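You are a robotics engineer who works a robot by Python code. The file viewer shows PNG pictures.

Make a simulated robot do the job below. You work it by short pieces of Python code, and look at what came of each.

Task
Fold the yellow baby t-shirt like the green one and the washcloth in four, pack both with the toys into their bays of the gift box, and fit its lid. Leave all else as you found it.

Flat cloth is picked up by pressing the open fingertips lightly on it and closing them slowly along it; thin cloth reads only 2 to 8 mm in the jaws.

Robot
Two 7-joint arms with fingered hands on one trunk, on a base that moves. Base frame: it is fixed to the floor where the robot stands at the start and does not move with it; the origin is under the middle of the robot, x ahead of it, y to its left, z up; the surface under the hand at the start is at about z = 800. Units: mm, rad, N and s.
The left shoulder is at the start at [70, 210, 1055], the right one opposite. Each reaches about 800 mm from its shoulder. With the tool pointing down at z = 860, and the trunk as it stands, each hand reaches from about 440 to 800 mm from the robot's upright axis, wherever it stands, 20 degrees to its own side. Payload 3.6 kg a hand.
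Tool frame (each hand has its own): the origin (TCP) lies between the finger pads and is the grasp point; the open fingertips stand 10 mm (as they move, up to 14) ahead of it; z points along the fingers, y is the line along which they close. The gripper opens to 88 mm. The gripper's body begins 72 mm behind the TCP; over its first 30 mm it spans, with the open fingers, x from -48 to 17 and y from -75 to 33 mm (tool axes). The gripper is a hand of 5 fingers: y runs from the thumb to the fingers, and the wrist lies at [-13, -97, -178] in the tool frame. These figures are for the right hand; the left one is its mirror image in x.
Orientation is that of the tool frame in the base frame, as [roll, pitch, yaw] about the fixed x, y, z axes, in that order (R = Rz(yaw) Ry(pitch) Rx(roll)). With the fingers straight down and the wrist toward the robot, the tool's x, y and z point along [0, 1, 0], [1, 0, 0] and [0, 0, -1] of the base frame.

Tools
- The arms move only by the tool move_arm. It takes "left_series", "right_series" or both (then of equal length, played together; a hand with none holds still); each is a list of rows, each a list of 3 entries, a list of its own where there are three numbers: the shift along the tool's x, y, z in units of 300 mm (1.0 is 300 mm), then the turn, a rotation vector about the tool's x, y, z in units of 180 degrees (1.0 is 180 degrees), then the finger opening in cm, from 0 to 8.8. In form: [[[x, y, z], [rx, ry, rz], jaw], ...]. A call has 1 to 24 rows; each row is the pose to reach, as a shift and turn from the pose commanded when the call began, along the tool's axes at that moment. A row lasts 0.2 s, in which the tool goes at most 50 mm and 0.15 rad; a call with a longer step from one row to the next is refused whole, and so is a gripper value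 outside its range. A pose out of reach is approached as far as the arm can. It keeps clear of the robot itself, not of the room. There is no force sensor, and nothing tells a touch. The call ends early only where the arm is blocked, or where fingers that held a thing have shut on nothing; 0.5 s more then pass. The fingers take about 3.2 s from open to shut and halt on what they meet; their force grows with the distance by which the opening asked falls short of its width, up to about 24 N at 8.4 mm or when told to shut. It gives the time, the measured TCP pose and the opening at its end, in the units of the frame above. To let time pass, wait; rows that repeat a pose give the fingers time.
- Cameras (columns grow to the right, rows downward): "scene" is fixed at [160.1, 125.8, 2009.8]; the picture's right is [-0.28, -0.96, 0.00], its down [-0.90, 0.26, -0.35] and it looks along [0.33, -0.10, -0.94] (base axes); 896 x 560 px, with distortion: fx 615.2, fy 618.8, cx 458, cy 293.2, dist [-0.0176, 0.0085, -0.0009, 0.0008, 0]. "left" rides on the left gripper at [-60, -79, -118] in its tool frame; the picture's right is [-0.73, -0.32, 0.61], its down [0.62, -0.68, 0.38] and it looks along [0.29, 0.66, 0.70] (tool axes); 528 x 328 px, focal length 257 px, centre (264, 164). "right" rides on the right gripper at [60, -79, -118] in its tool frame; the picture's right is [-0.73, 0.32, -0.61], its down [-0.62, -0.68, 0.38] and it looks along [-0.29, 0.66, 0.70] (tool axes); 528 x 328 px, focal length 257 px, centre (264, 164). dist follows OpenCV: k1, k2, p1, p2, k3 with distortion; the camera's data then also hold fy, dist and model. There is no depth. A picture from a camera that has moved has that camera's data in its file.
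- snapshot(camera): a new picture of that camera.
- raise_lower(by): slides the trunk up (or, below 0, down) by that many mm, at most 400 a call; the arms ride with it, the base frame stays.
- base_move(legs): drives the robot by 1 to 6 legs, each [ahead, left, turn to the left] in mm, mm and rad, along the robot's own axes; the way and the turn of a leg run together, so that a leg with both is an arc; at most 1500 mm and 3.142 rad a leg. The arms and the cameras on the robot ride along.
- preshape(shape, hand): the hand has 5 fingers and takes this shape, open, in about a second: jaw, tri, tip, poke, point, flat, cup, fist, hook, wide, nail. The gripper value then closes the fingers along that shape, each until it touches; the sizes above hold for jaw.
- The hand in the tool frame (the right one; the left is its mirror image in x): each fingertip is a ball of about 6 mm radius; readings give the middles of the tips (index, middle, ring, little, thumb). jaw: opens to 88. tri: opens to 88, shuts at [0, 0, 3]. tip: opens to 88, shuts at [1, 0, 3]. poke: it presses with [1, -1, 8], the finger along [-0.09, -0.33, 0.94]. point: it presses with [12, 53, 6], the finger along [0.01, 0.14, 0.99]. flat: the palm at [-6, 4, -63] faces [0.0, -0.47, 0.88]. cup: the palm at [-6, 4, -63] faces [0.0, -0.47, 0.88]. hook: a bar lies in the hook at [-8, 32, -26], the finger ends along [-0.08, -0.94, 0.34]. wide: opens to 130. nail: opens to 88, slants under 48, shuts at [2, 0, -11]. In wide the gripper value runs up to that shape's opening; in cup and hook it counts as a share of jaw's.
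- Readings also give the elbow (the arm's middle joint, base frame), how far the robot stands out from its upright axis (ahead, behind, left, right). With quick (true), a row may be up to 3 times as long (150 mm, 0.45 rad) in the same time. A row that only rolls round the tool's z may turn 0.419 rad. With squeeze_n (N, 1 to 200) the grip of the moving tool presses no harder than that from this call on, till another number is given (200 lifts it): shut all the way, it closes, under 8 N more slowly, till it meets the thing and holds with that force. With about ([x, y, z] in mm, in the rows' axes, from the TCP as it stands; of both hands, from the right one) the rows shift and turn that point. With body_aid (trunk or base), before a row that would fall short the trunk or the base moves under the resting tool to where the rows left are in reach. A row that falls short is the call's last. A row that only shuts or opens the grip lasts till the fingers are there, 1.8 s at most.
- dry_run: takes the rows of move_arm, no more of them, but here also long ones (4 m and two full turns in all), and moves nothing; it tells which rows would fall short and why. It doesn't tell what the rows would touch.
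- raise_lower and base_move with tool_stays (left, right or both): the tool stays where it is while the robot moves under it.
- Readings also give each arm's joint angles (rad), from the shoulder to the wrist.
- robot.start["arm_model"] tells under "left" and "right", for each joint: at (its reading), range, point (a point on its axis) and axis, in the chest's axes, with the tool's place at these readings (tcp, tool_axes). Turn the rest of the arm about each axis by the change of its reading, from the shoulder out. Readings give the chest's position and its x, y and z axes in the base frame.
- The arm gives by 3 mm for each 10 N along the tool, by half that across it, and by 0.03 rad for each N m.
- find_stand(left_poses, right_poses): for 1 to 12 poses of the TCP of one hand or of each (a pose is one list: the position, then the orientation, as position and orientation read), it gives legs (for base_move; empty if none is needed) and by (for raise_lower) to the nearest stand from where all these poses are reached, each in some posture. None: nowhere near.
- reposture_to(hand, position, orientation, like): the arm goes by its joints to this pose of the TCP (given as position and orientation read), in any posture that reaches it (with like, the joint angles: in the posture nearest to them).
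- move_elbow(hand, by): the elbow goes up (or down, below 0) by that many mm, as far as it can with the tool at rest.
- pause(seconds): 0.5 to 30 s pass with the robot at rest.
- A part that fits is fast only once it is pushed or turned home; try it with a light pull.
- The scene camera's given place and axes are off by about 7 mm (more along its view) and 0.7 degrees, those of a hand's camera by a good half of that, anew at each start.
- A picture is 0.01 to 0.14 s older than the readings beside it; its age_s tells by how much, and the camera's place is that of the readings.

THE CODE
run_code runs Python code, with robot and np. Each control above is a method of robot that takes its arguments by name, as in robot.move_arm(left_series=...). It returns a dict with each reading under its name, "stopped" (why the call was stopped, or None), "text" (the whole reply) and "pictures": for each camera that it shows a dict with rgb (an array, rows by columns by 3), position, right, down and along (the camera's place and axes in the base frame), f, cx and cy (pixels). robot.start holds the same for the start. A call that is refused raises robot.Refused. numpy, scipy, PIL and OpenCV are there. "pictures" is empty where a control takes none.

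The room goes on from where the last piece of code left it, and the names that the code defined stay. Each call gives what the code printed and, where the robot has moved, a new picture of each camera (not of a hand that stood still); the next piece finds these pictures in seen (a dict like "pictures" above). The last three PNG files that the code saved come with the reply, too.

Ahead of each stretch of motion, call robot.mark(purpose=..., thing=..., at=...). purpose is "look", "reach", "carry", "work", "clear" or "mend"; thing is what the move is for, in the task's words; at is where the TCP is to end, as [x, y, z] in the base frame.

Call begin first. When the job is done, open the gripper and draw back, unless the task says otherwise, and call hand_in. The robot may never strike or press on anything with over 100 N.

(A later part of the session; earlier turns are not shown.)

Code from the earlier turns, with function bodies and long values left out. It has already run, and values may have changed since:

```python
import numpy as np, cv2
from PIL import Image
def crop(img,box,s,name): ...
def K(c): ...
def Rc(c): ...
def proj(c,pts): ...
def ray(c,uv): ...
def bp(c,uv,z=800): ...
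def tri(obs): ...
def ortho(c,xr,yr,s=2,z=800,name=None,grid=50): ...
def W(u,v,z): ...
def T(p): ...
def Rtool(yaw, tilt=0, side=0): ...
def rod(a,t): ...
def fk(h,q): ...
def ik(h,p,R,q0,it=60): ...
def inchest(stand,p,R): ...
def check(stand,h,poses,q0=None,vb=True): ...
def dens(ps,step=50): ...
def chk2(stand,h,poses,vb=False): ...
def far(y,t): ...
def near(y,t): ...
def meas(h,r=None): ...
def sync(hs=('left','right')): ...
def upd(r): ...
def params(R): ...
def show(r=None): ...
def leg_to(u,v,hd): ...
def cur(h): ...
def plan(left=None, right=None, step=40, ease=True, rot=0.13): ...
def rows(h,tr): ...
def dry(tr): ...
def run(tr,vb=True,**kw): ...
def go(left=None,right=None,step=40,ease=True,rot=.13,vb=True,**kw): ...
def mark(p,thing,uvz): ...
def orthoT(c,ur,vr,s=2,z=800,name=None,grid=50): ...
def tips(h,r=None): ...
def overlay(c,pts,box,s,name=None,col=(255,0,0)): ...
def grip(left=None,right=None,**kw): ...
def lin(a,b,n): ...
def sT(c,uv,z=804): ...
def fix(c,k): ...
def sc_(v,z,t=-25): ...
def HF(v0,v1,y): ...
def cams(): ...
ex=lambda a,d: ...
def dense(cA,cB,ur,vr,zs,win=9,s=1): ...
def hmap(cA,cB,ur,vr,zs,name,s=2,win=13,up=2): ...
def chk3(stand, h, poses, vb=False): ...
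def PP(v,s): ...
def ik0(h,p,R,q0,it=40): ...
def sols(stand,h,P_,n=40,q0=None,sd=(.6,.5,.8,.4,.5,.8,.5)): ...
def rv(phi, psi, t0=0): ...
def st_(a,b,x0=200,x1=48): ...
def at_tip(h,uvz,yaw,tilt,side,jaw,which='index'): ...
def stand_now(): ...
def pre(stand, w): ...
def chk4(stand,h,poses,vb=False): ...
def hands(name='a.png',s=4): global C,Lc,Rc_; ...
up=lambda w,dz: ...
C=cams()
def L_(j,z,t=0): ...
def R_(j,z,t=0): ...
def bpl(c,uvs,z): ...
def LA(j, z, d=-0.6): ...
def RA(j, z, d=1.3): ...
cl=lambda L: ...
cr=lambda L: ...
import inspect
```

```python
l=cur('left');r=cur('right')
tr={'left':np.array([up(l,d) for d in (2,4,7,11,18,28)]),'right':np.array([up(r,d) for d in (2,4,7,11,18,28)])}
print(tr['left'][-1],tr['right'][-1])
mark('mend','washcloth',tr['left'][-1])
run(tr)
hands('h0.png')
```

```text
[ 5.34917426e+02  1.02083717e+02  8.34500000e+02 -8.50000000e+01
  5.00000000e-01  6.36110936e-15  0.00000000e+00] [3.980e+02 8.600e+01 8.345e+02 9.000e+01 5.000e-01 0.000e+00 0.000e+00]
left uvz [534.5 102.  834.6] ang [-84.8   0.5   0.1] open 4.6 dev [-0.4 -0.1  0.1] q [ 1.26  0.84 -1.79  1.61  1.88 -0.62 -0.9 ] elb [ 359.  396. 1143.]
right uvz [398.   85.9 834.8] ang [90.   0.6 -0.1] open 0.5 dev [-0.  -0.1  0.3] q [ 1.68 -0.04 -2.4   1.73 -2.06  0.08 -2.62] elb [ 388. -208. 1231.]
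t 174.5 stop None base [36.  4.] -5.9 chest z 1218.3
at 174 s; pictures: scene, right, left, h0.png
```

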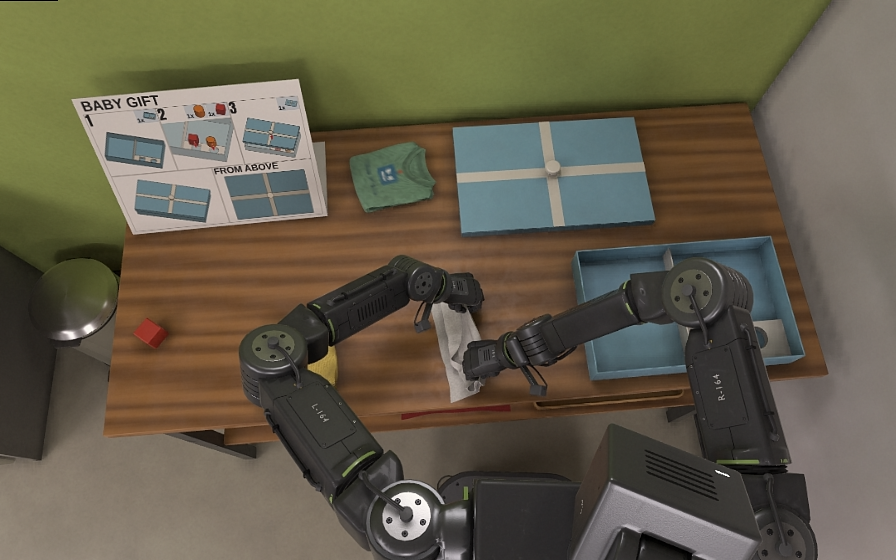

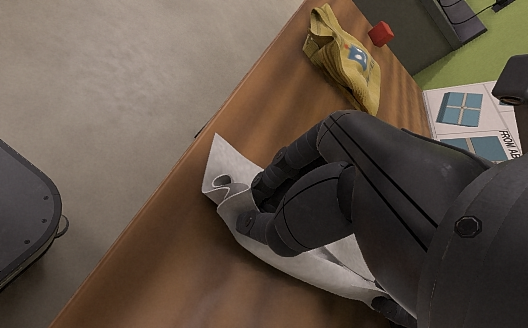

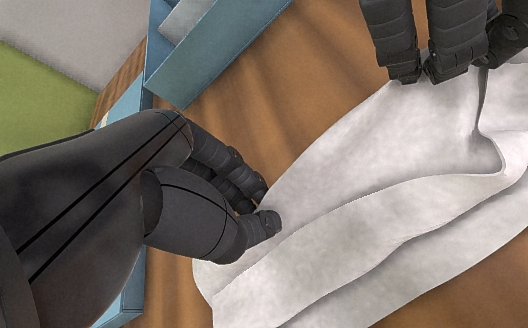

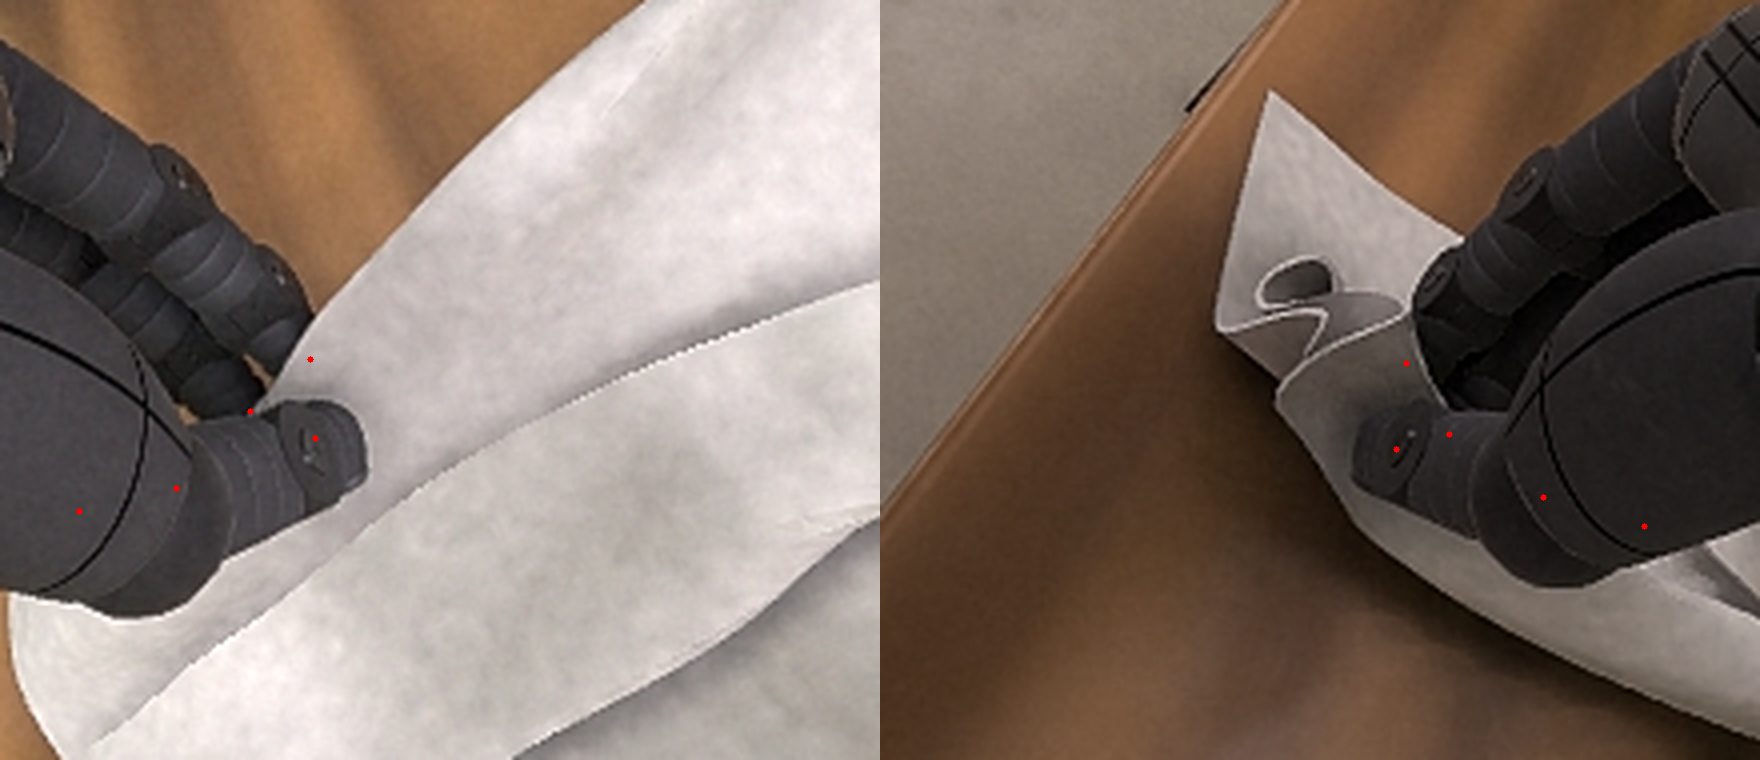

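```python
l=cur('left');r=cur('right')
wl=(537,108,950,-85,.5,0,0); wr=(396,98,950,90,.5,0,0)
print(dry(plan([wl],[wr],step=30)))
mark('mend','washcloth',wl)
go([wl],[wr],step=30,squeeze_n=200)
hands('h0.png')
crop(C['scene'],(380,220,560,420),5,'s0.png') if False else Image.fromarray(C['scene']['rgb'][220:420,370:570]).resize((1000,1000),Image.LANCZOS).save('s0.png')
```

```text
every row is in reach
left fingertips at the last pose, as now bent (base frame): [[542.0, -11.0, 946.0], [555.0, -10.0, 947.0], [570.0, -7.0, 950.0], [582.0, -10.0, 960.0], [547.0, 3.0, 949.0]]
right fingertips at the last pose, as now bent (base frame): [[403.0, 24.0, 947.0], [415.0, 17.0, 945.0], [430.0, 11.0, 950.0], [442.0, 9.0, 960.0], [404.0, 9.0, 948.0]]
{'stopped': None, 'text': 'every row is in reach\nleft fingertips at the last pose, as now bent (base frame): [[542.0, -11.0, 946.0], [555.0, -10.0, 947.0], [570.0, -7.0, 950.0], [582.0, -10.0, 960.0], [547.0, 3.0, 949.0]]\nright fingertips at the last pose, as now bent (base frame): [[403.0, 24.0, 947.0], [415.0, 17.0, 945.0], [430.0, 11.0, 950.0], [442.0, 9.0, 960.0], [404.0, 9.0, 948.0]]', 'every row is in reach': '', 'left fingertips at the last pose, as now bent (base frame)': [[542.0, -11.0, 946.0], [555.0, -10.0, 947.0], [570.0, -7.0, 950.0], [582.0, -10.0, 960.0], [547.0, 3.0, 949.0]], 'right fingertips at the last pose, as now bent (base frame)': [[403.0, 24.0, 947.0], [415.0, 17.0, 945.0], [430.0, 11.0, 950.0], [442.0, 9.0, 960.0], [404.0, 9.0, 948.0]], 'pictures': {}}
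left uvz [535.6 108.6 950. ] ang [-84.9   0.5   0.1] open 1.6 dev [-1.4  0.6  0. ] q [ 1.49  0.96 -1.75  1.79  1.9  -0.81 -0.74] elb [ 349.  421. 1197.]
right uvz [395.6  97.6 949.7] ang [90.1  0.5 -0. ] open 0.0 dev [-0.4 -0.4 -0.3] q [ 2.15 -0.17 -2.44  1.9  -2.05 -0.13 -2.27] elb [ 349. -168. 1363.]
t 176.3 stop None base [36.  4.] -5.9 chest z 1217.2
at 178 s; pictures: scene, right, left, h0.png, s0.png
```

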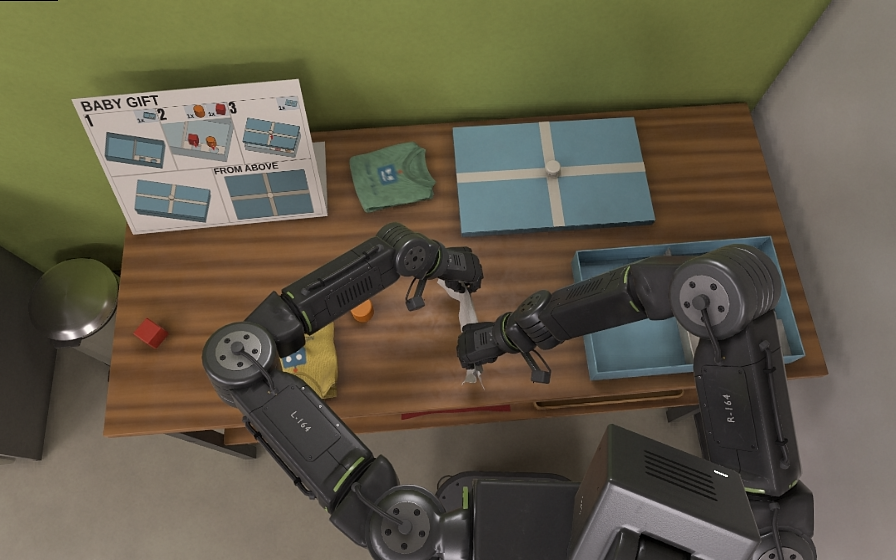

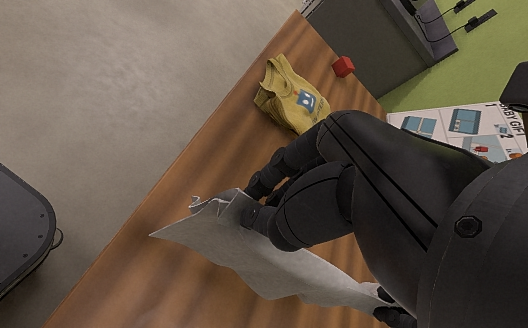

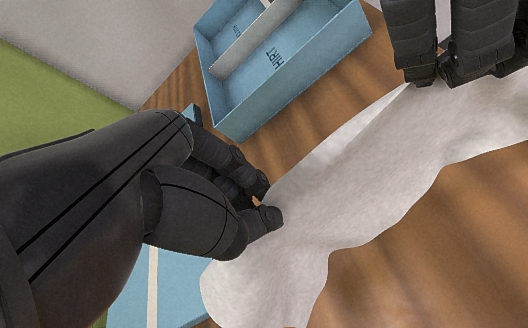

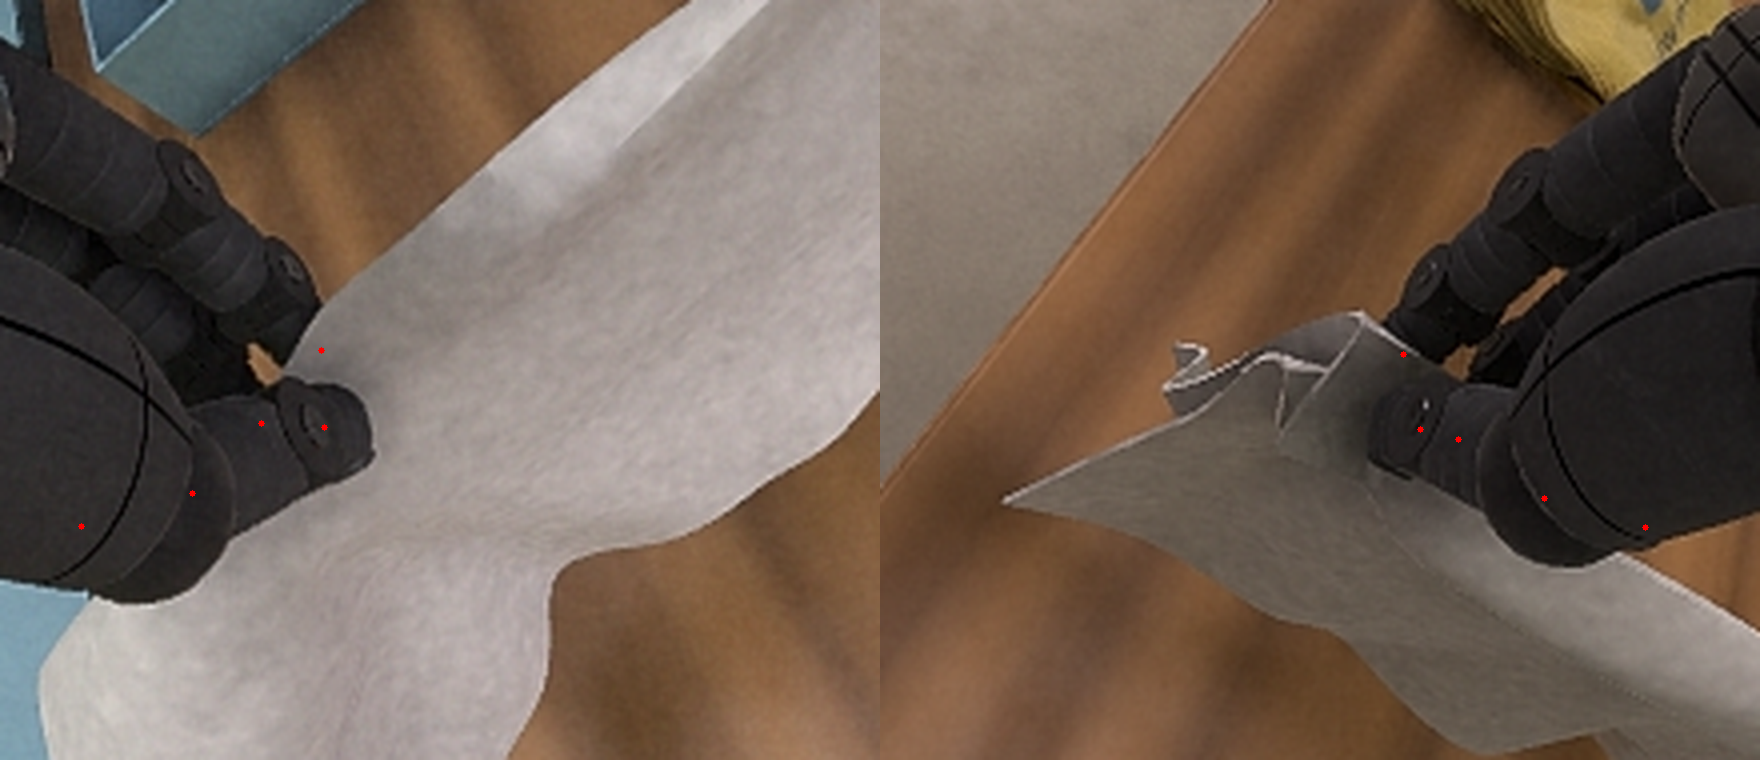

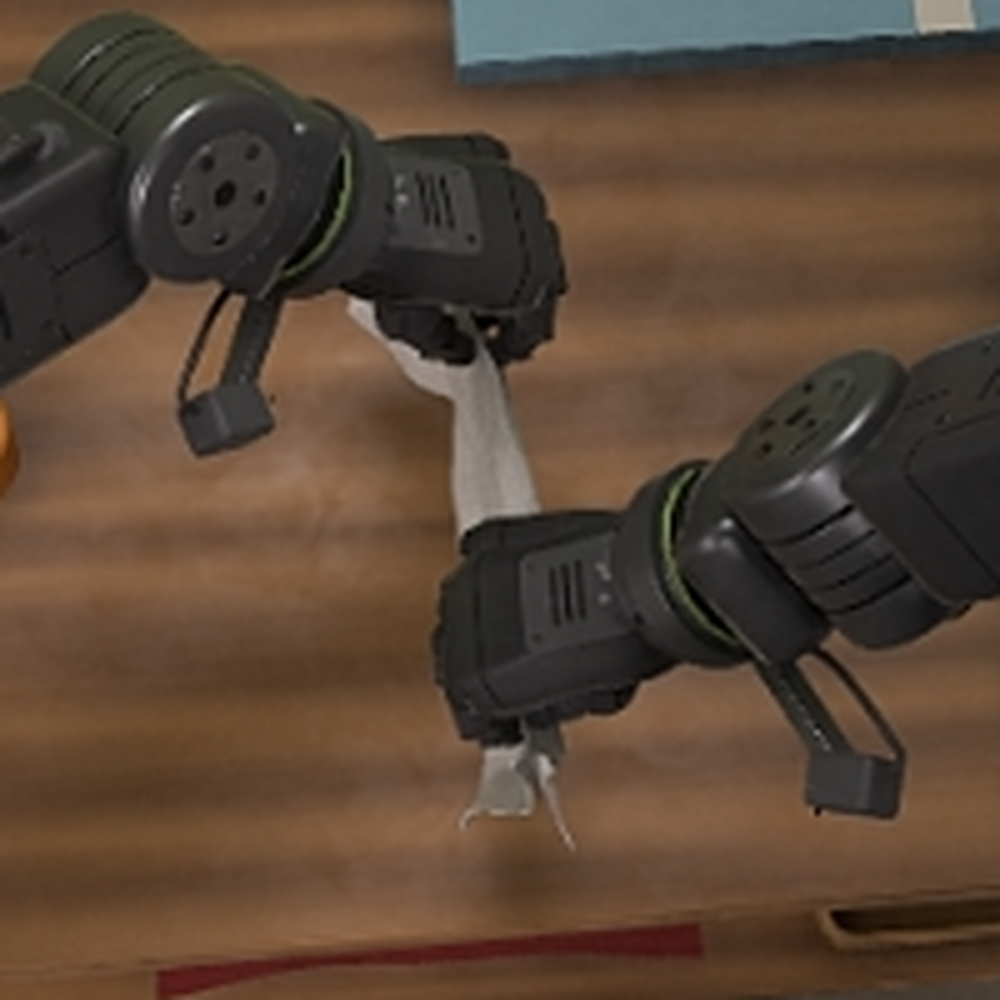

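```python
Image.fromarray(C['right']['rgb'][160:328,130:400]).resize((1620,1008),Image.BICUBIC).save('a.png')
Image.fromarray(C['scene']['rgb'][355:405,445:505]).resize((1200,1000),Image.BICUBIC).save('b.png')
Image.fromarray(C['left']['rgb']).resize((1584,984),Image.BICUBIC).save('c.png')
```

```text
at 178 s; pictures: a.png, b.png, c.png
```

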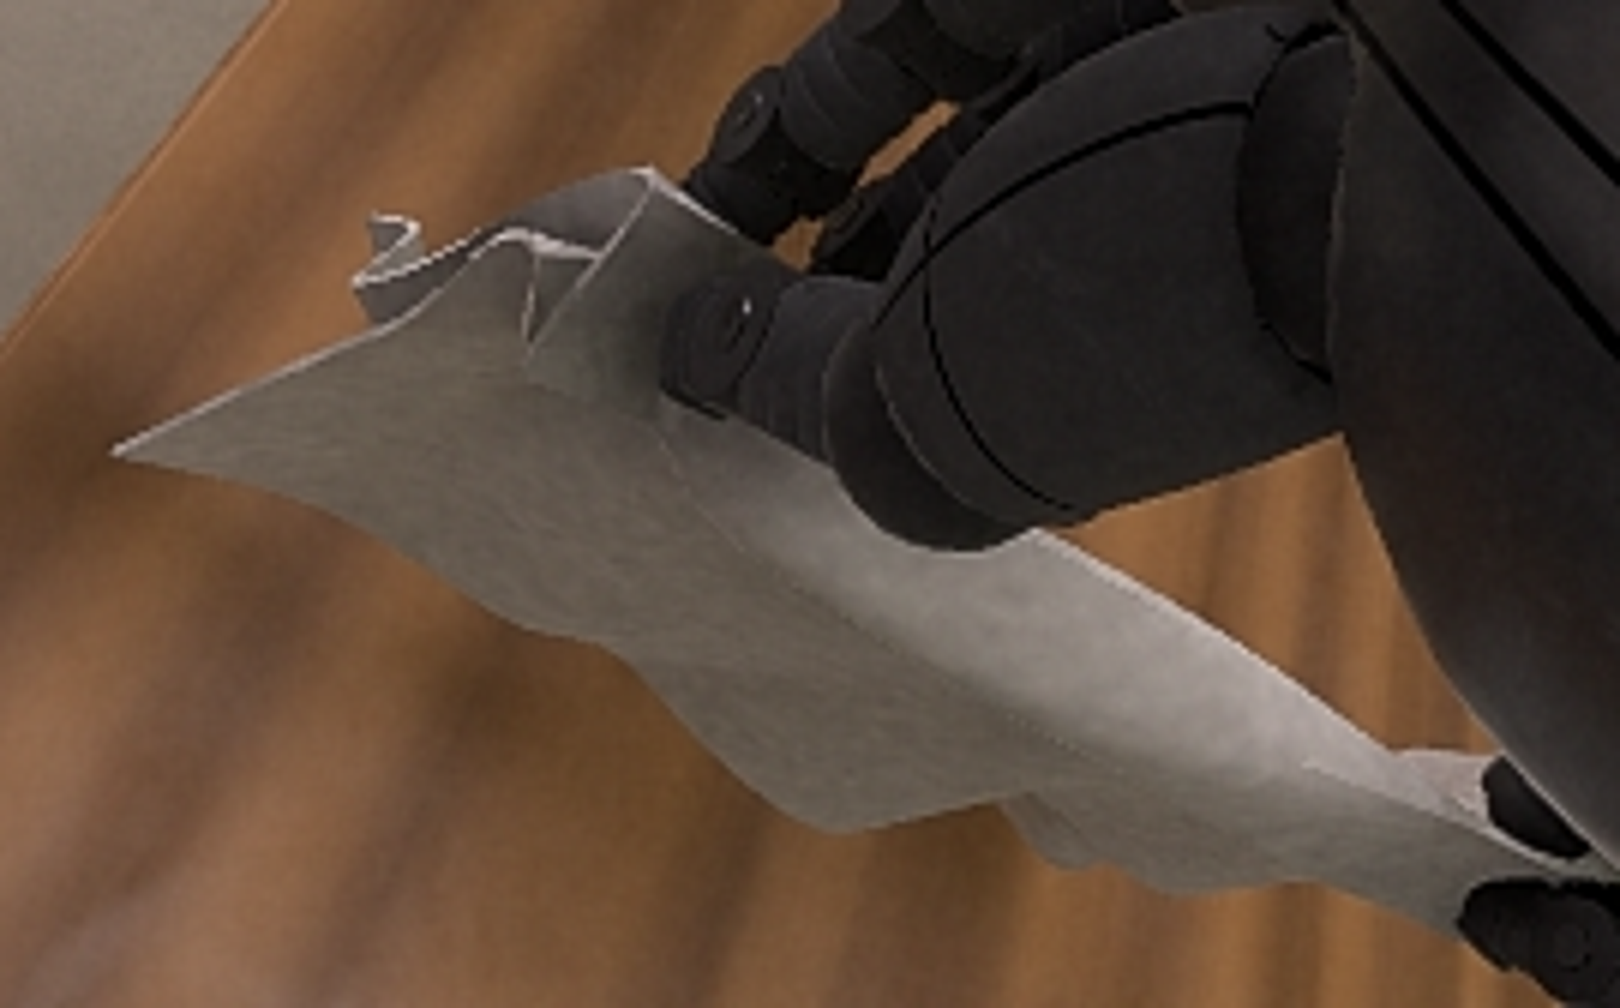

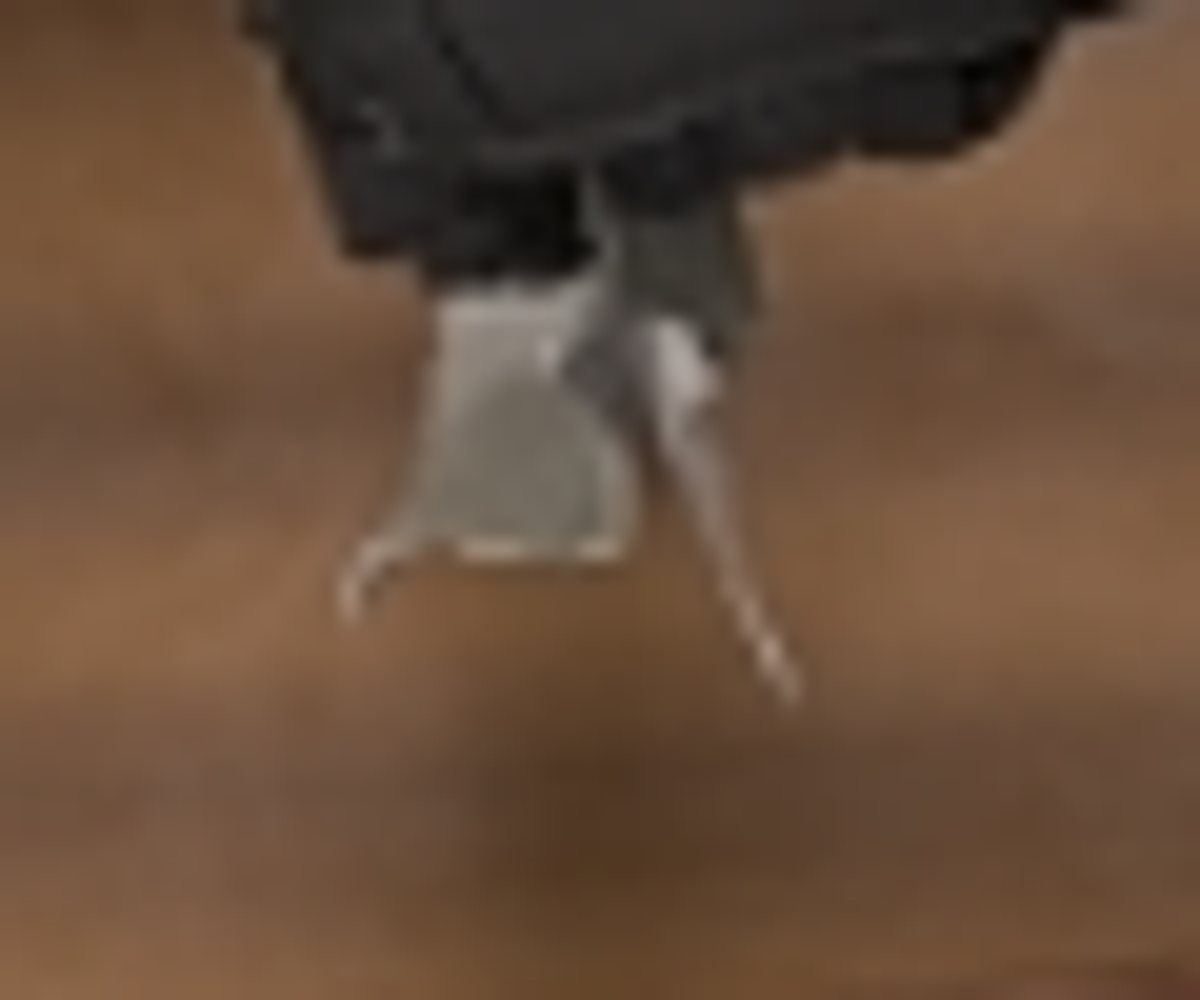

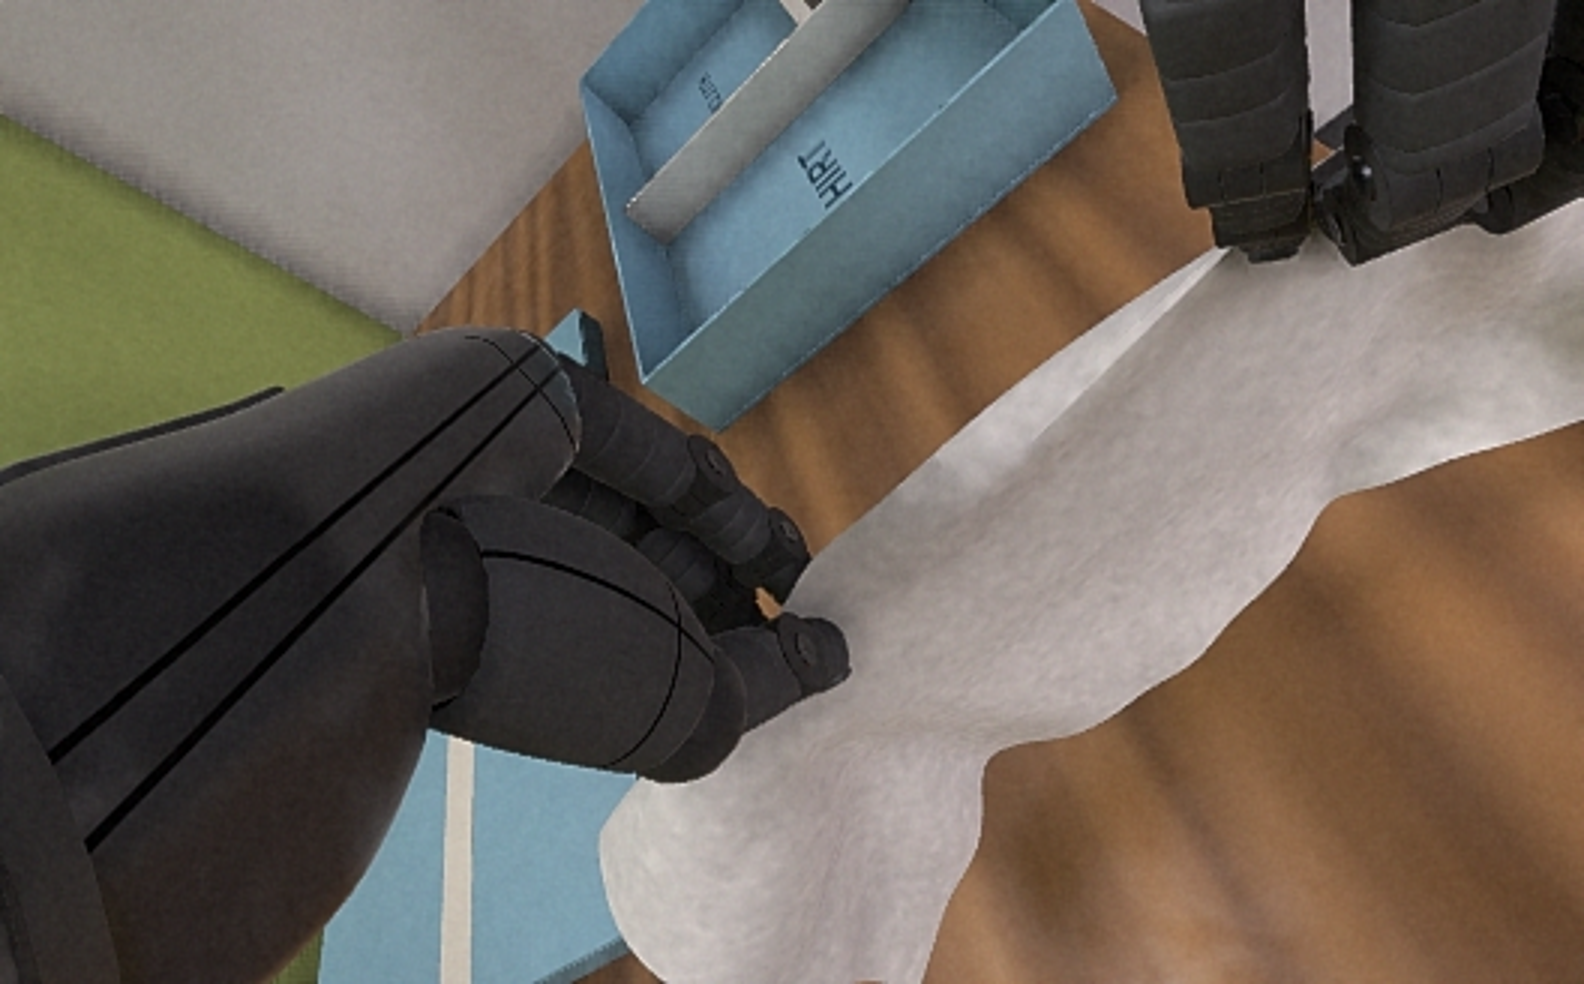

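```python
for a,b in (((148.7,235.3),(484.25,389.25)),((191.5,195.3),(461.9,385.25))):
    p,e=tri([(C['right'],a),(C['scene'],b)]); print(T(p).round(),np.round(e,1))
# box corners from left cam
for a,b,n in (((645/3-.5,382/3-.5),(576,251),'FL top'),((582/3-.5,80/3-.5),(771,236),'FR top')):
    p,e=tri([(C['left'],a),(C['scene'],b)]); print(n,T(p).round(),np.round(e,1))
print(T(bp(C['left'],(718/3-.5,431/3-.5),800)).round(1),T(bp(C['left'],(1116/3-.5,97/3-.5),800)).round(1))
L3=C['left'];R3=C['right'];S3=C['scene']
```

```text
[361.  82. 861.] [3.9 3.9]
[369. 123. 874.] [3.7 3.7]
FL top [ 626. -134.  859.] [2.3 2.3]
FR top [ 627. -544.  856.] [2.5 2.5]
[ 630.3 -137.1  800. ] [ 373.4 -141.4  800. ]
at 178 s; pictures: none, as the robot has not moved
```

```python
WL=[(541,95,920,-85,0,0,0),(546,55,872,-85,-2,0,0),(550,5,830,-85,-3,0,0),(552,-40,814,-85,-3,0,0)]
WR=[(401,100,912,90,.5,0,0),(408,75,868,90,1,0,0),(414,32,830,90,2,0,0),(417,-10,814,90,2,0,0)]
tr=plan(WL,WR,step=22)
d=robot.dry_run(**{h+'_series':rows(h,t) for h,t in tr.items()}); print(d['text'][:300],len(tr['left']))
if d['text'].startswith('every'):
    mark('work','washcloth',WL[-1]); run(tr)
    hands('h0.png')
    orthoT(C['scene'],(320,680),(-120,220),3,803,'s0.png')
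```

```text
every row is in reach
left fingertips at the last pose, as now bent (base frame): [[525.0, -159.0, 810.0], [541.0, -156.0, 811.0], [555.0, -154.0, 813.0], [568.0, -157.0, 824.0], [530.0, -146.0, 814.0]]
right fingertips at the last pose, as now bent (base frame): [[402.0, -85.0, 810.0], [417.0, -92. 12
left uvz [551.4 -40.  814.7] ang [-85.2  -2.8   0. ] open 1.6 dev [-0.6  0.   0.7] q [ 1.28  0.4  -1.85  1.33  1.74 -0.6  -0.61] elb [ 413.  272. 1126.]
right uvz [416.5 -10.5 815.8] ang [90.2  2.1  0. ] open 0.0 dev [-0.5 -0.5  1.8] q [ 1.69  0.17 -2.54  1.77 -2.5  -0.09 -2.38] elb [ 380. -278. 1229.]
t 181.1 stop None base [36.  4.] -5.9 chest z 1217.3
at 181 s; pictures: scene, right, left, h0.png, s0.png
```

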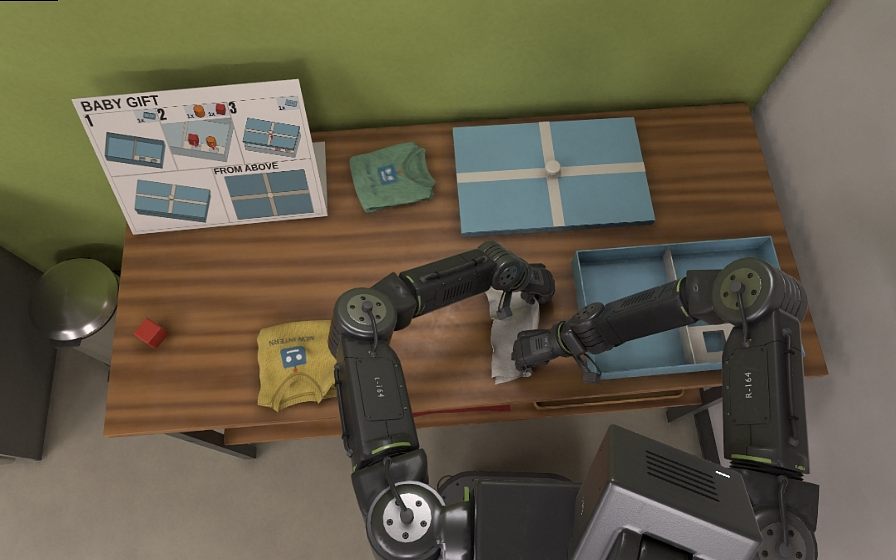

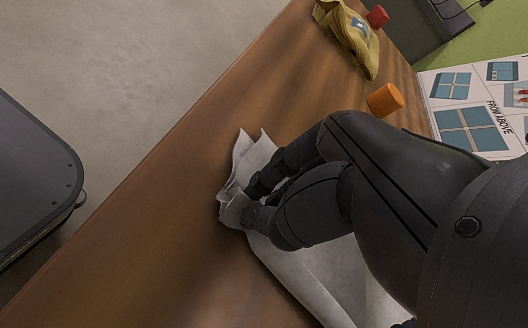

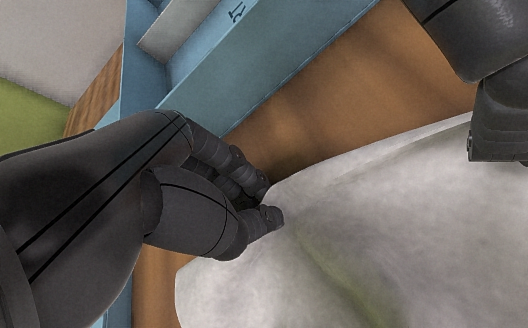

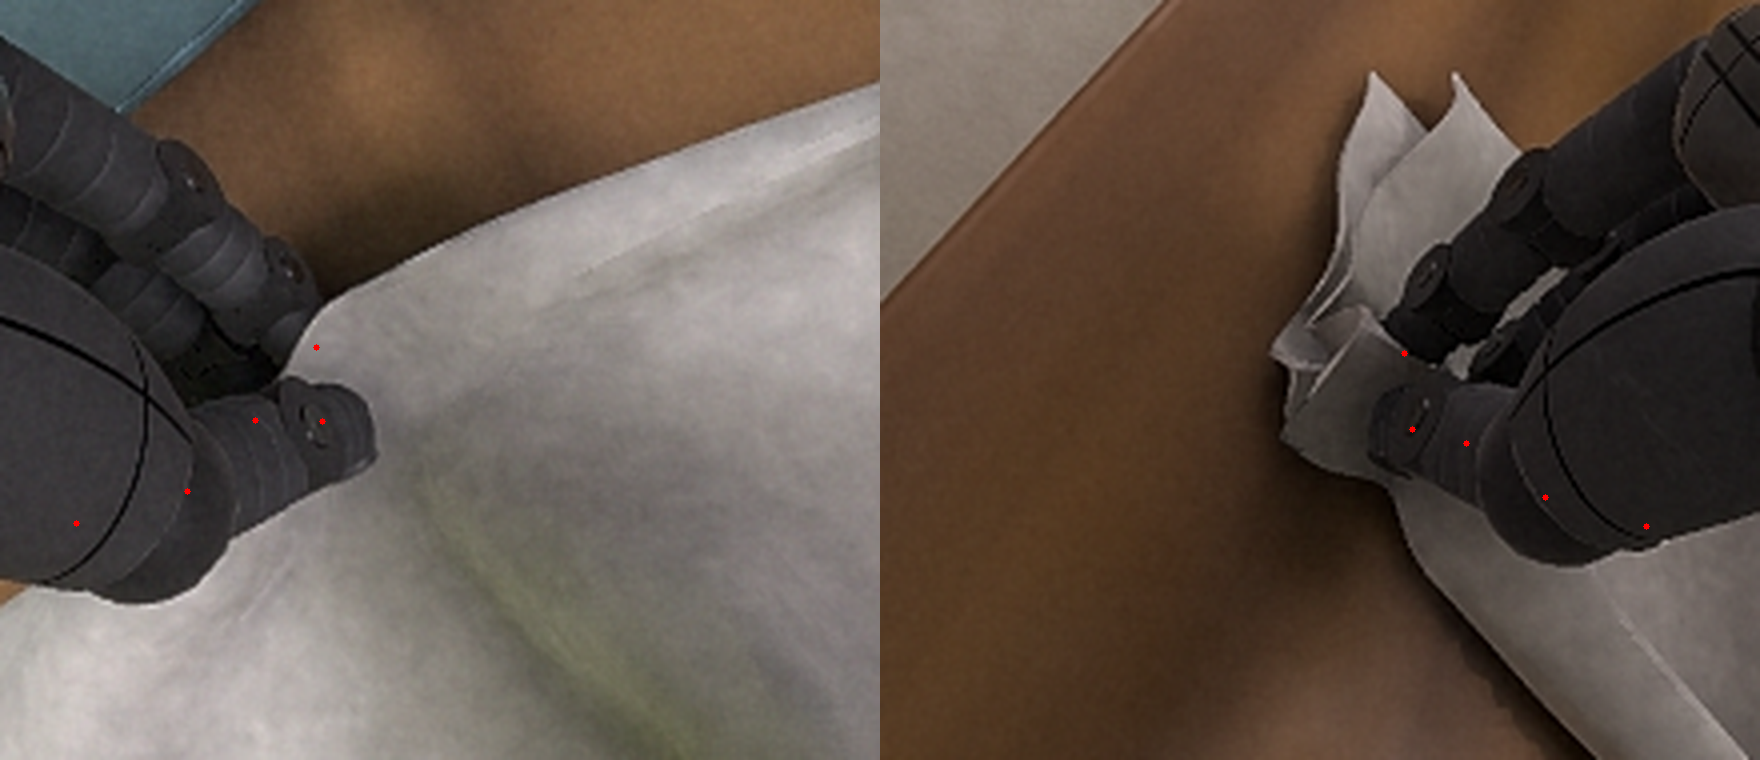

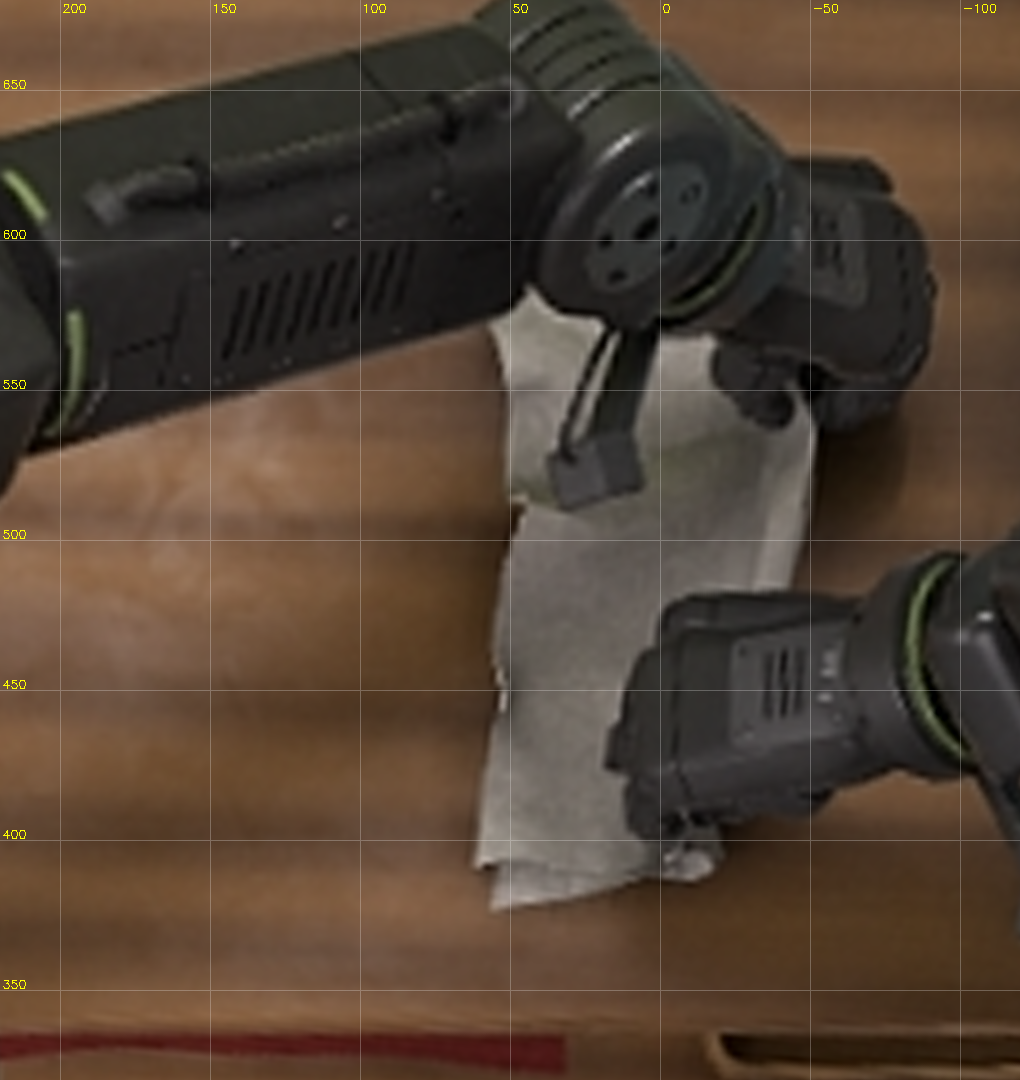

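```python
def seq(ws): return np.array(ws,float)
js=[0.55,1.1,1.65,2.2,2.75,3.3,3.8,3.9]
trR=[(417,-10-5*j,z,90,1.5,0,j) for j,z in zip(js,[813,812,811,810,809.5,809,809,809])]
trL=[(552,-40-5*min(j,2.4),z,-85,-2,0,min(j,2.4)) for j,z in zip(js,[813,812,812,812,812,812,812,812])]
trR+=[(417,-30,z,90,1.5,0,4.2) for z in (815,828,850,880,905,915)]
trL+=[(552+d,v,z,-85,-2,0,2.8) for d,v,z in ((0,-55,816),(0,-58,828),(0,-55,850),(0,-40,880),(0,-20,905),(0,-10,915))]
tr={'left':seq(trL),'right':seq(trR)}
d=robot.dry_run(**{h+'_series':rows(h,t) for h,t in tr.items()}); print(d['text'][:100])
if d['text'].startswith('every'):
    mark('clear','washcloth',trL[-1]); run(tr)
    hands('h0.png')
    orthoT(C['scene'],(320,680),(-120,220),3,803,'s0.png')
```

```text
every row is in reach
left fingertips at the last pose, as now bent (base frame): [[531.0, -130.0, 9
left uvz [551.8 -10.5 915.5] ang [-85.1  -2.    0.2] open 29.0 dev [-0.2 -0.5  0.5] q [ 1.48  0.57 -1.82  1.59  1.78 -0.71 -0.51] elb [ 411.  321. 1186.]
right uvz [416.3 -30.8 914.7] ang [90.1  1.5 -0.1] open 42.2 dev [-0.7 -0.8 -0.3] q [ 2.01  0.24 -2.56  1.99 -2.8  -0.15 -1.95] elb [ 356. -297. 1324.]
t 184.5 stop None base [36.  4.] -5.9 chest z 1217.4
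at 184 s; pictures: scene, right, left, h0.png, s0.png
```

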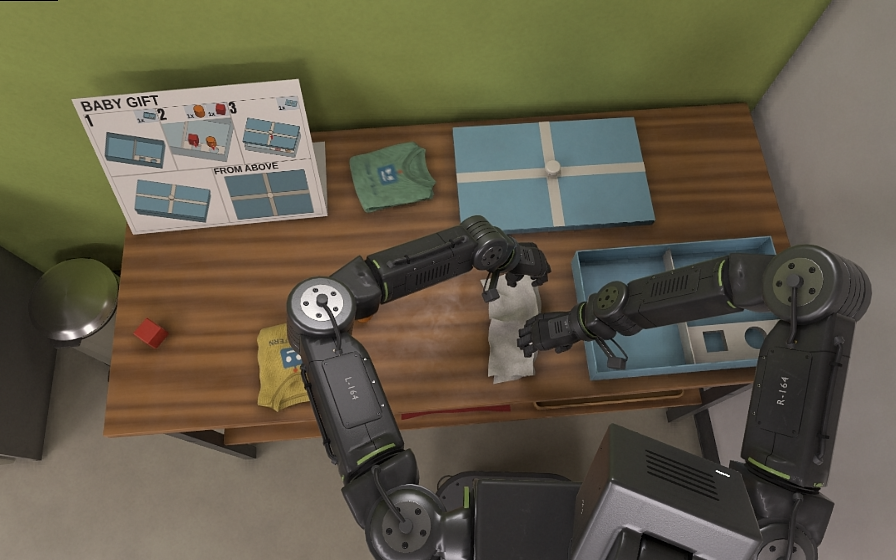

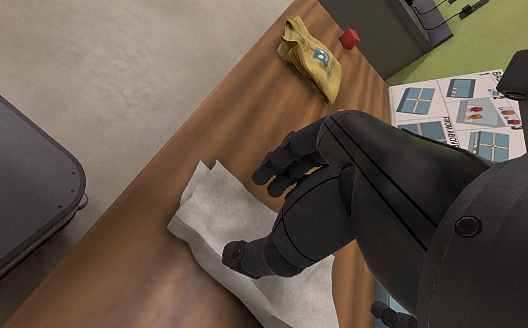

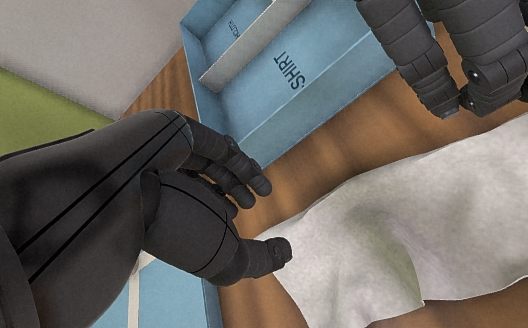

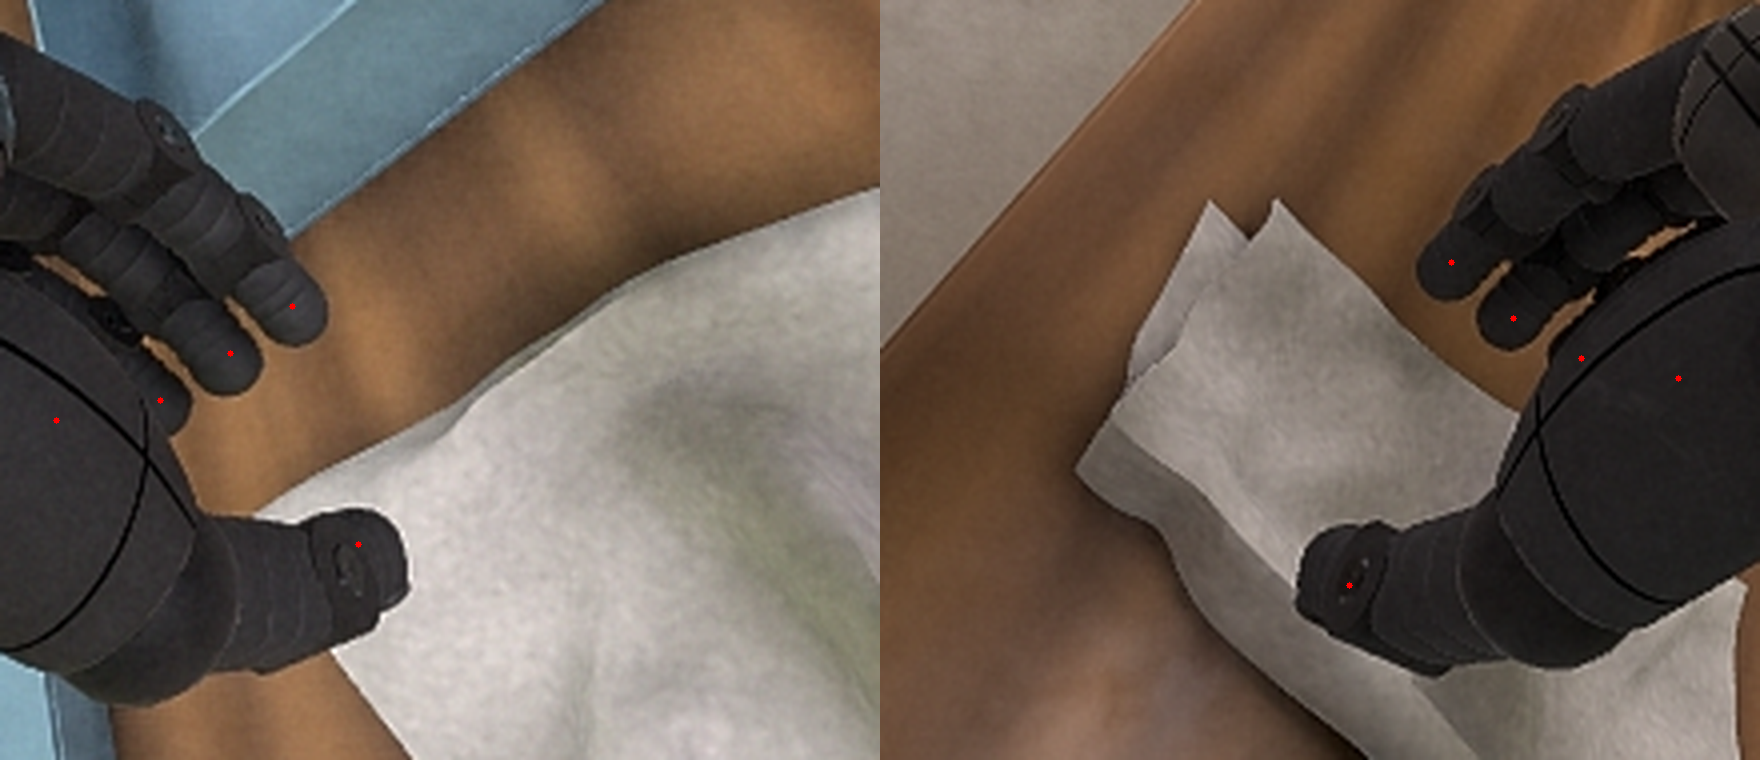

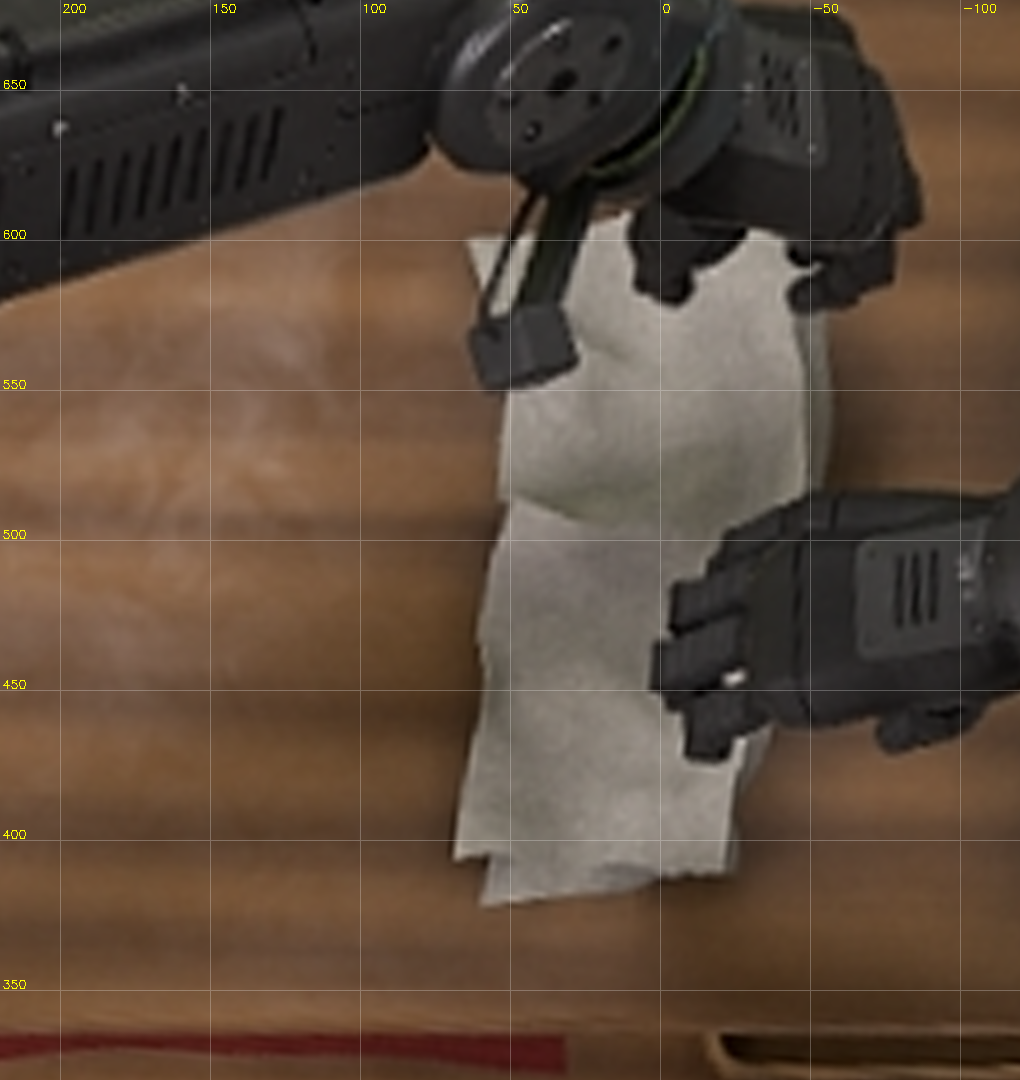

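```python
L4,R4,S4=C['left'],C['right'],C['scene']
Image.fromarray(C['right']['rgb'][140:328,140:400]).resize((1560,1128),Image.BICUBIC).save('a.png')
Image.fromarray(C['left']['rgb'][90:328,220:528]).resize((1540,1190),Image.BICUBIC).save('c.png')
a=orthoT(C['left'],(360,660),(-100,120),3,803,'o1.png');b=orthoT(C['right'],(360,660),(-100,120),3,803,'o2.png')
Image.fromarray(np.hstack([np.array(Image.open('o1.png')),np.array(Image.open('o2.png'))])).save('b.png')
import os; os.remove('o1.png'); os.remove('o2.png')
```

```text
at 184 s; pictures: a.png, c.png, b.png
```

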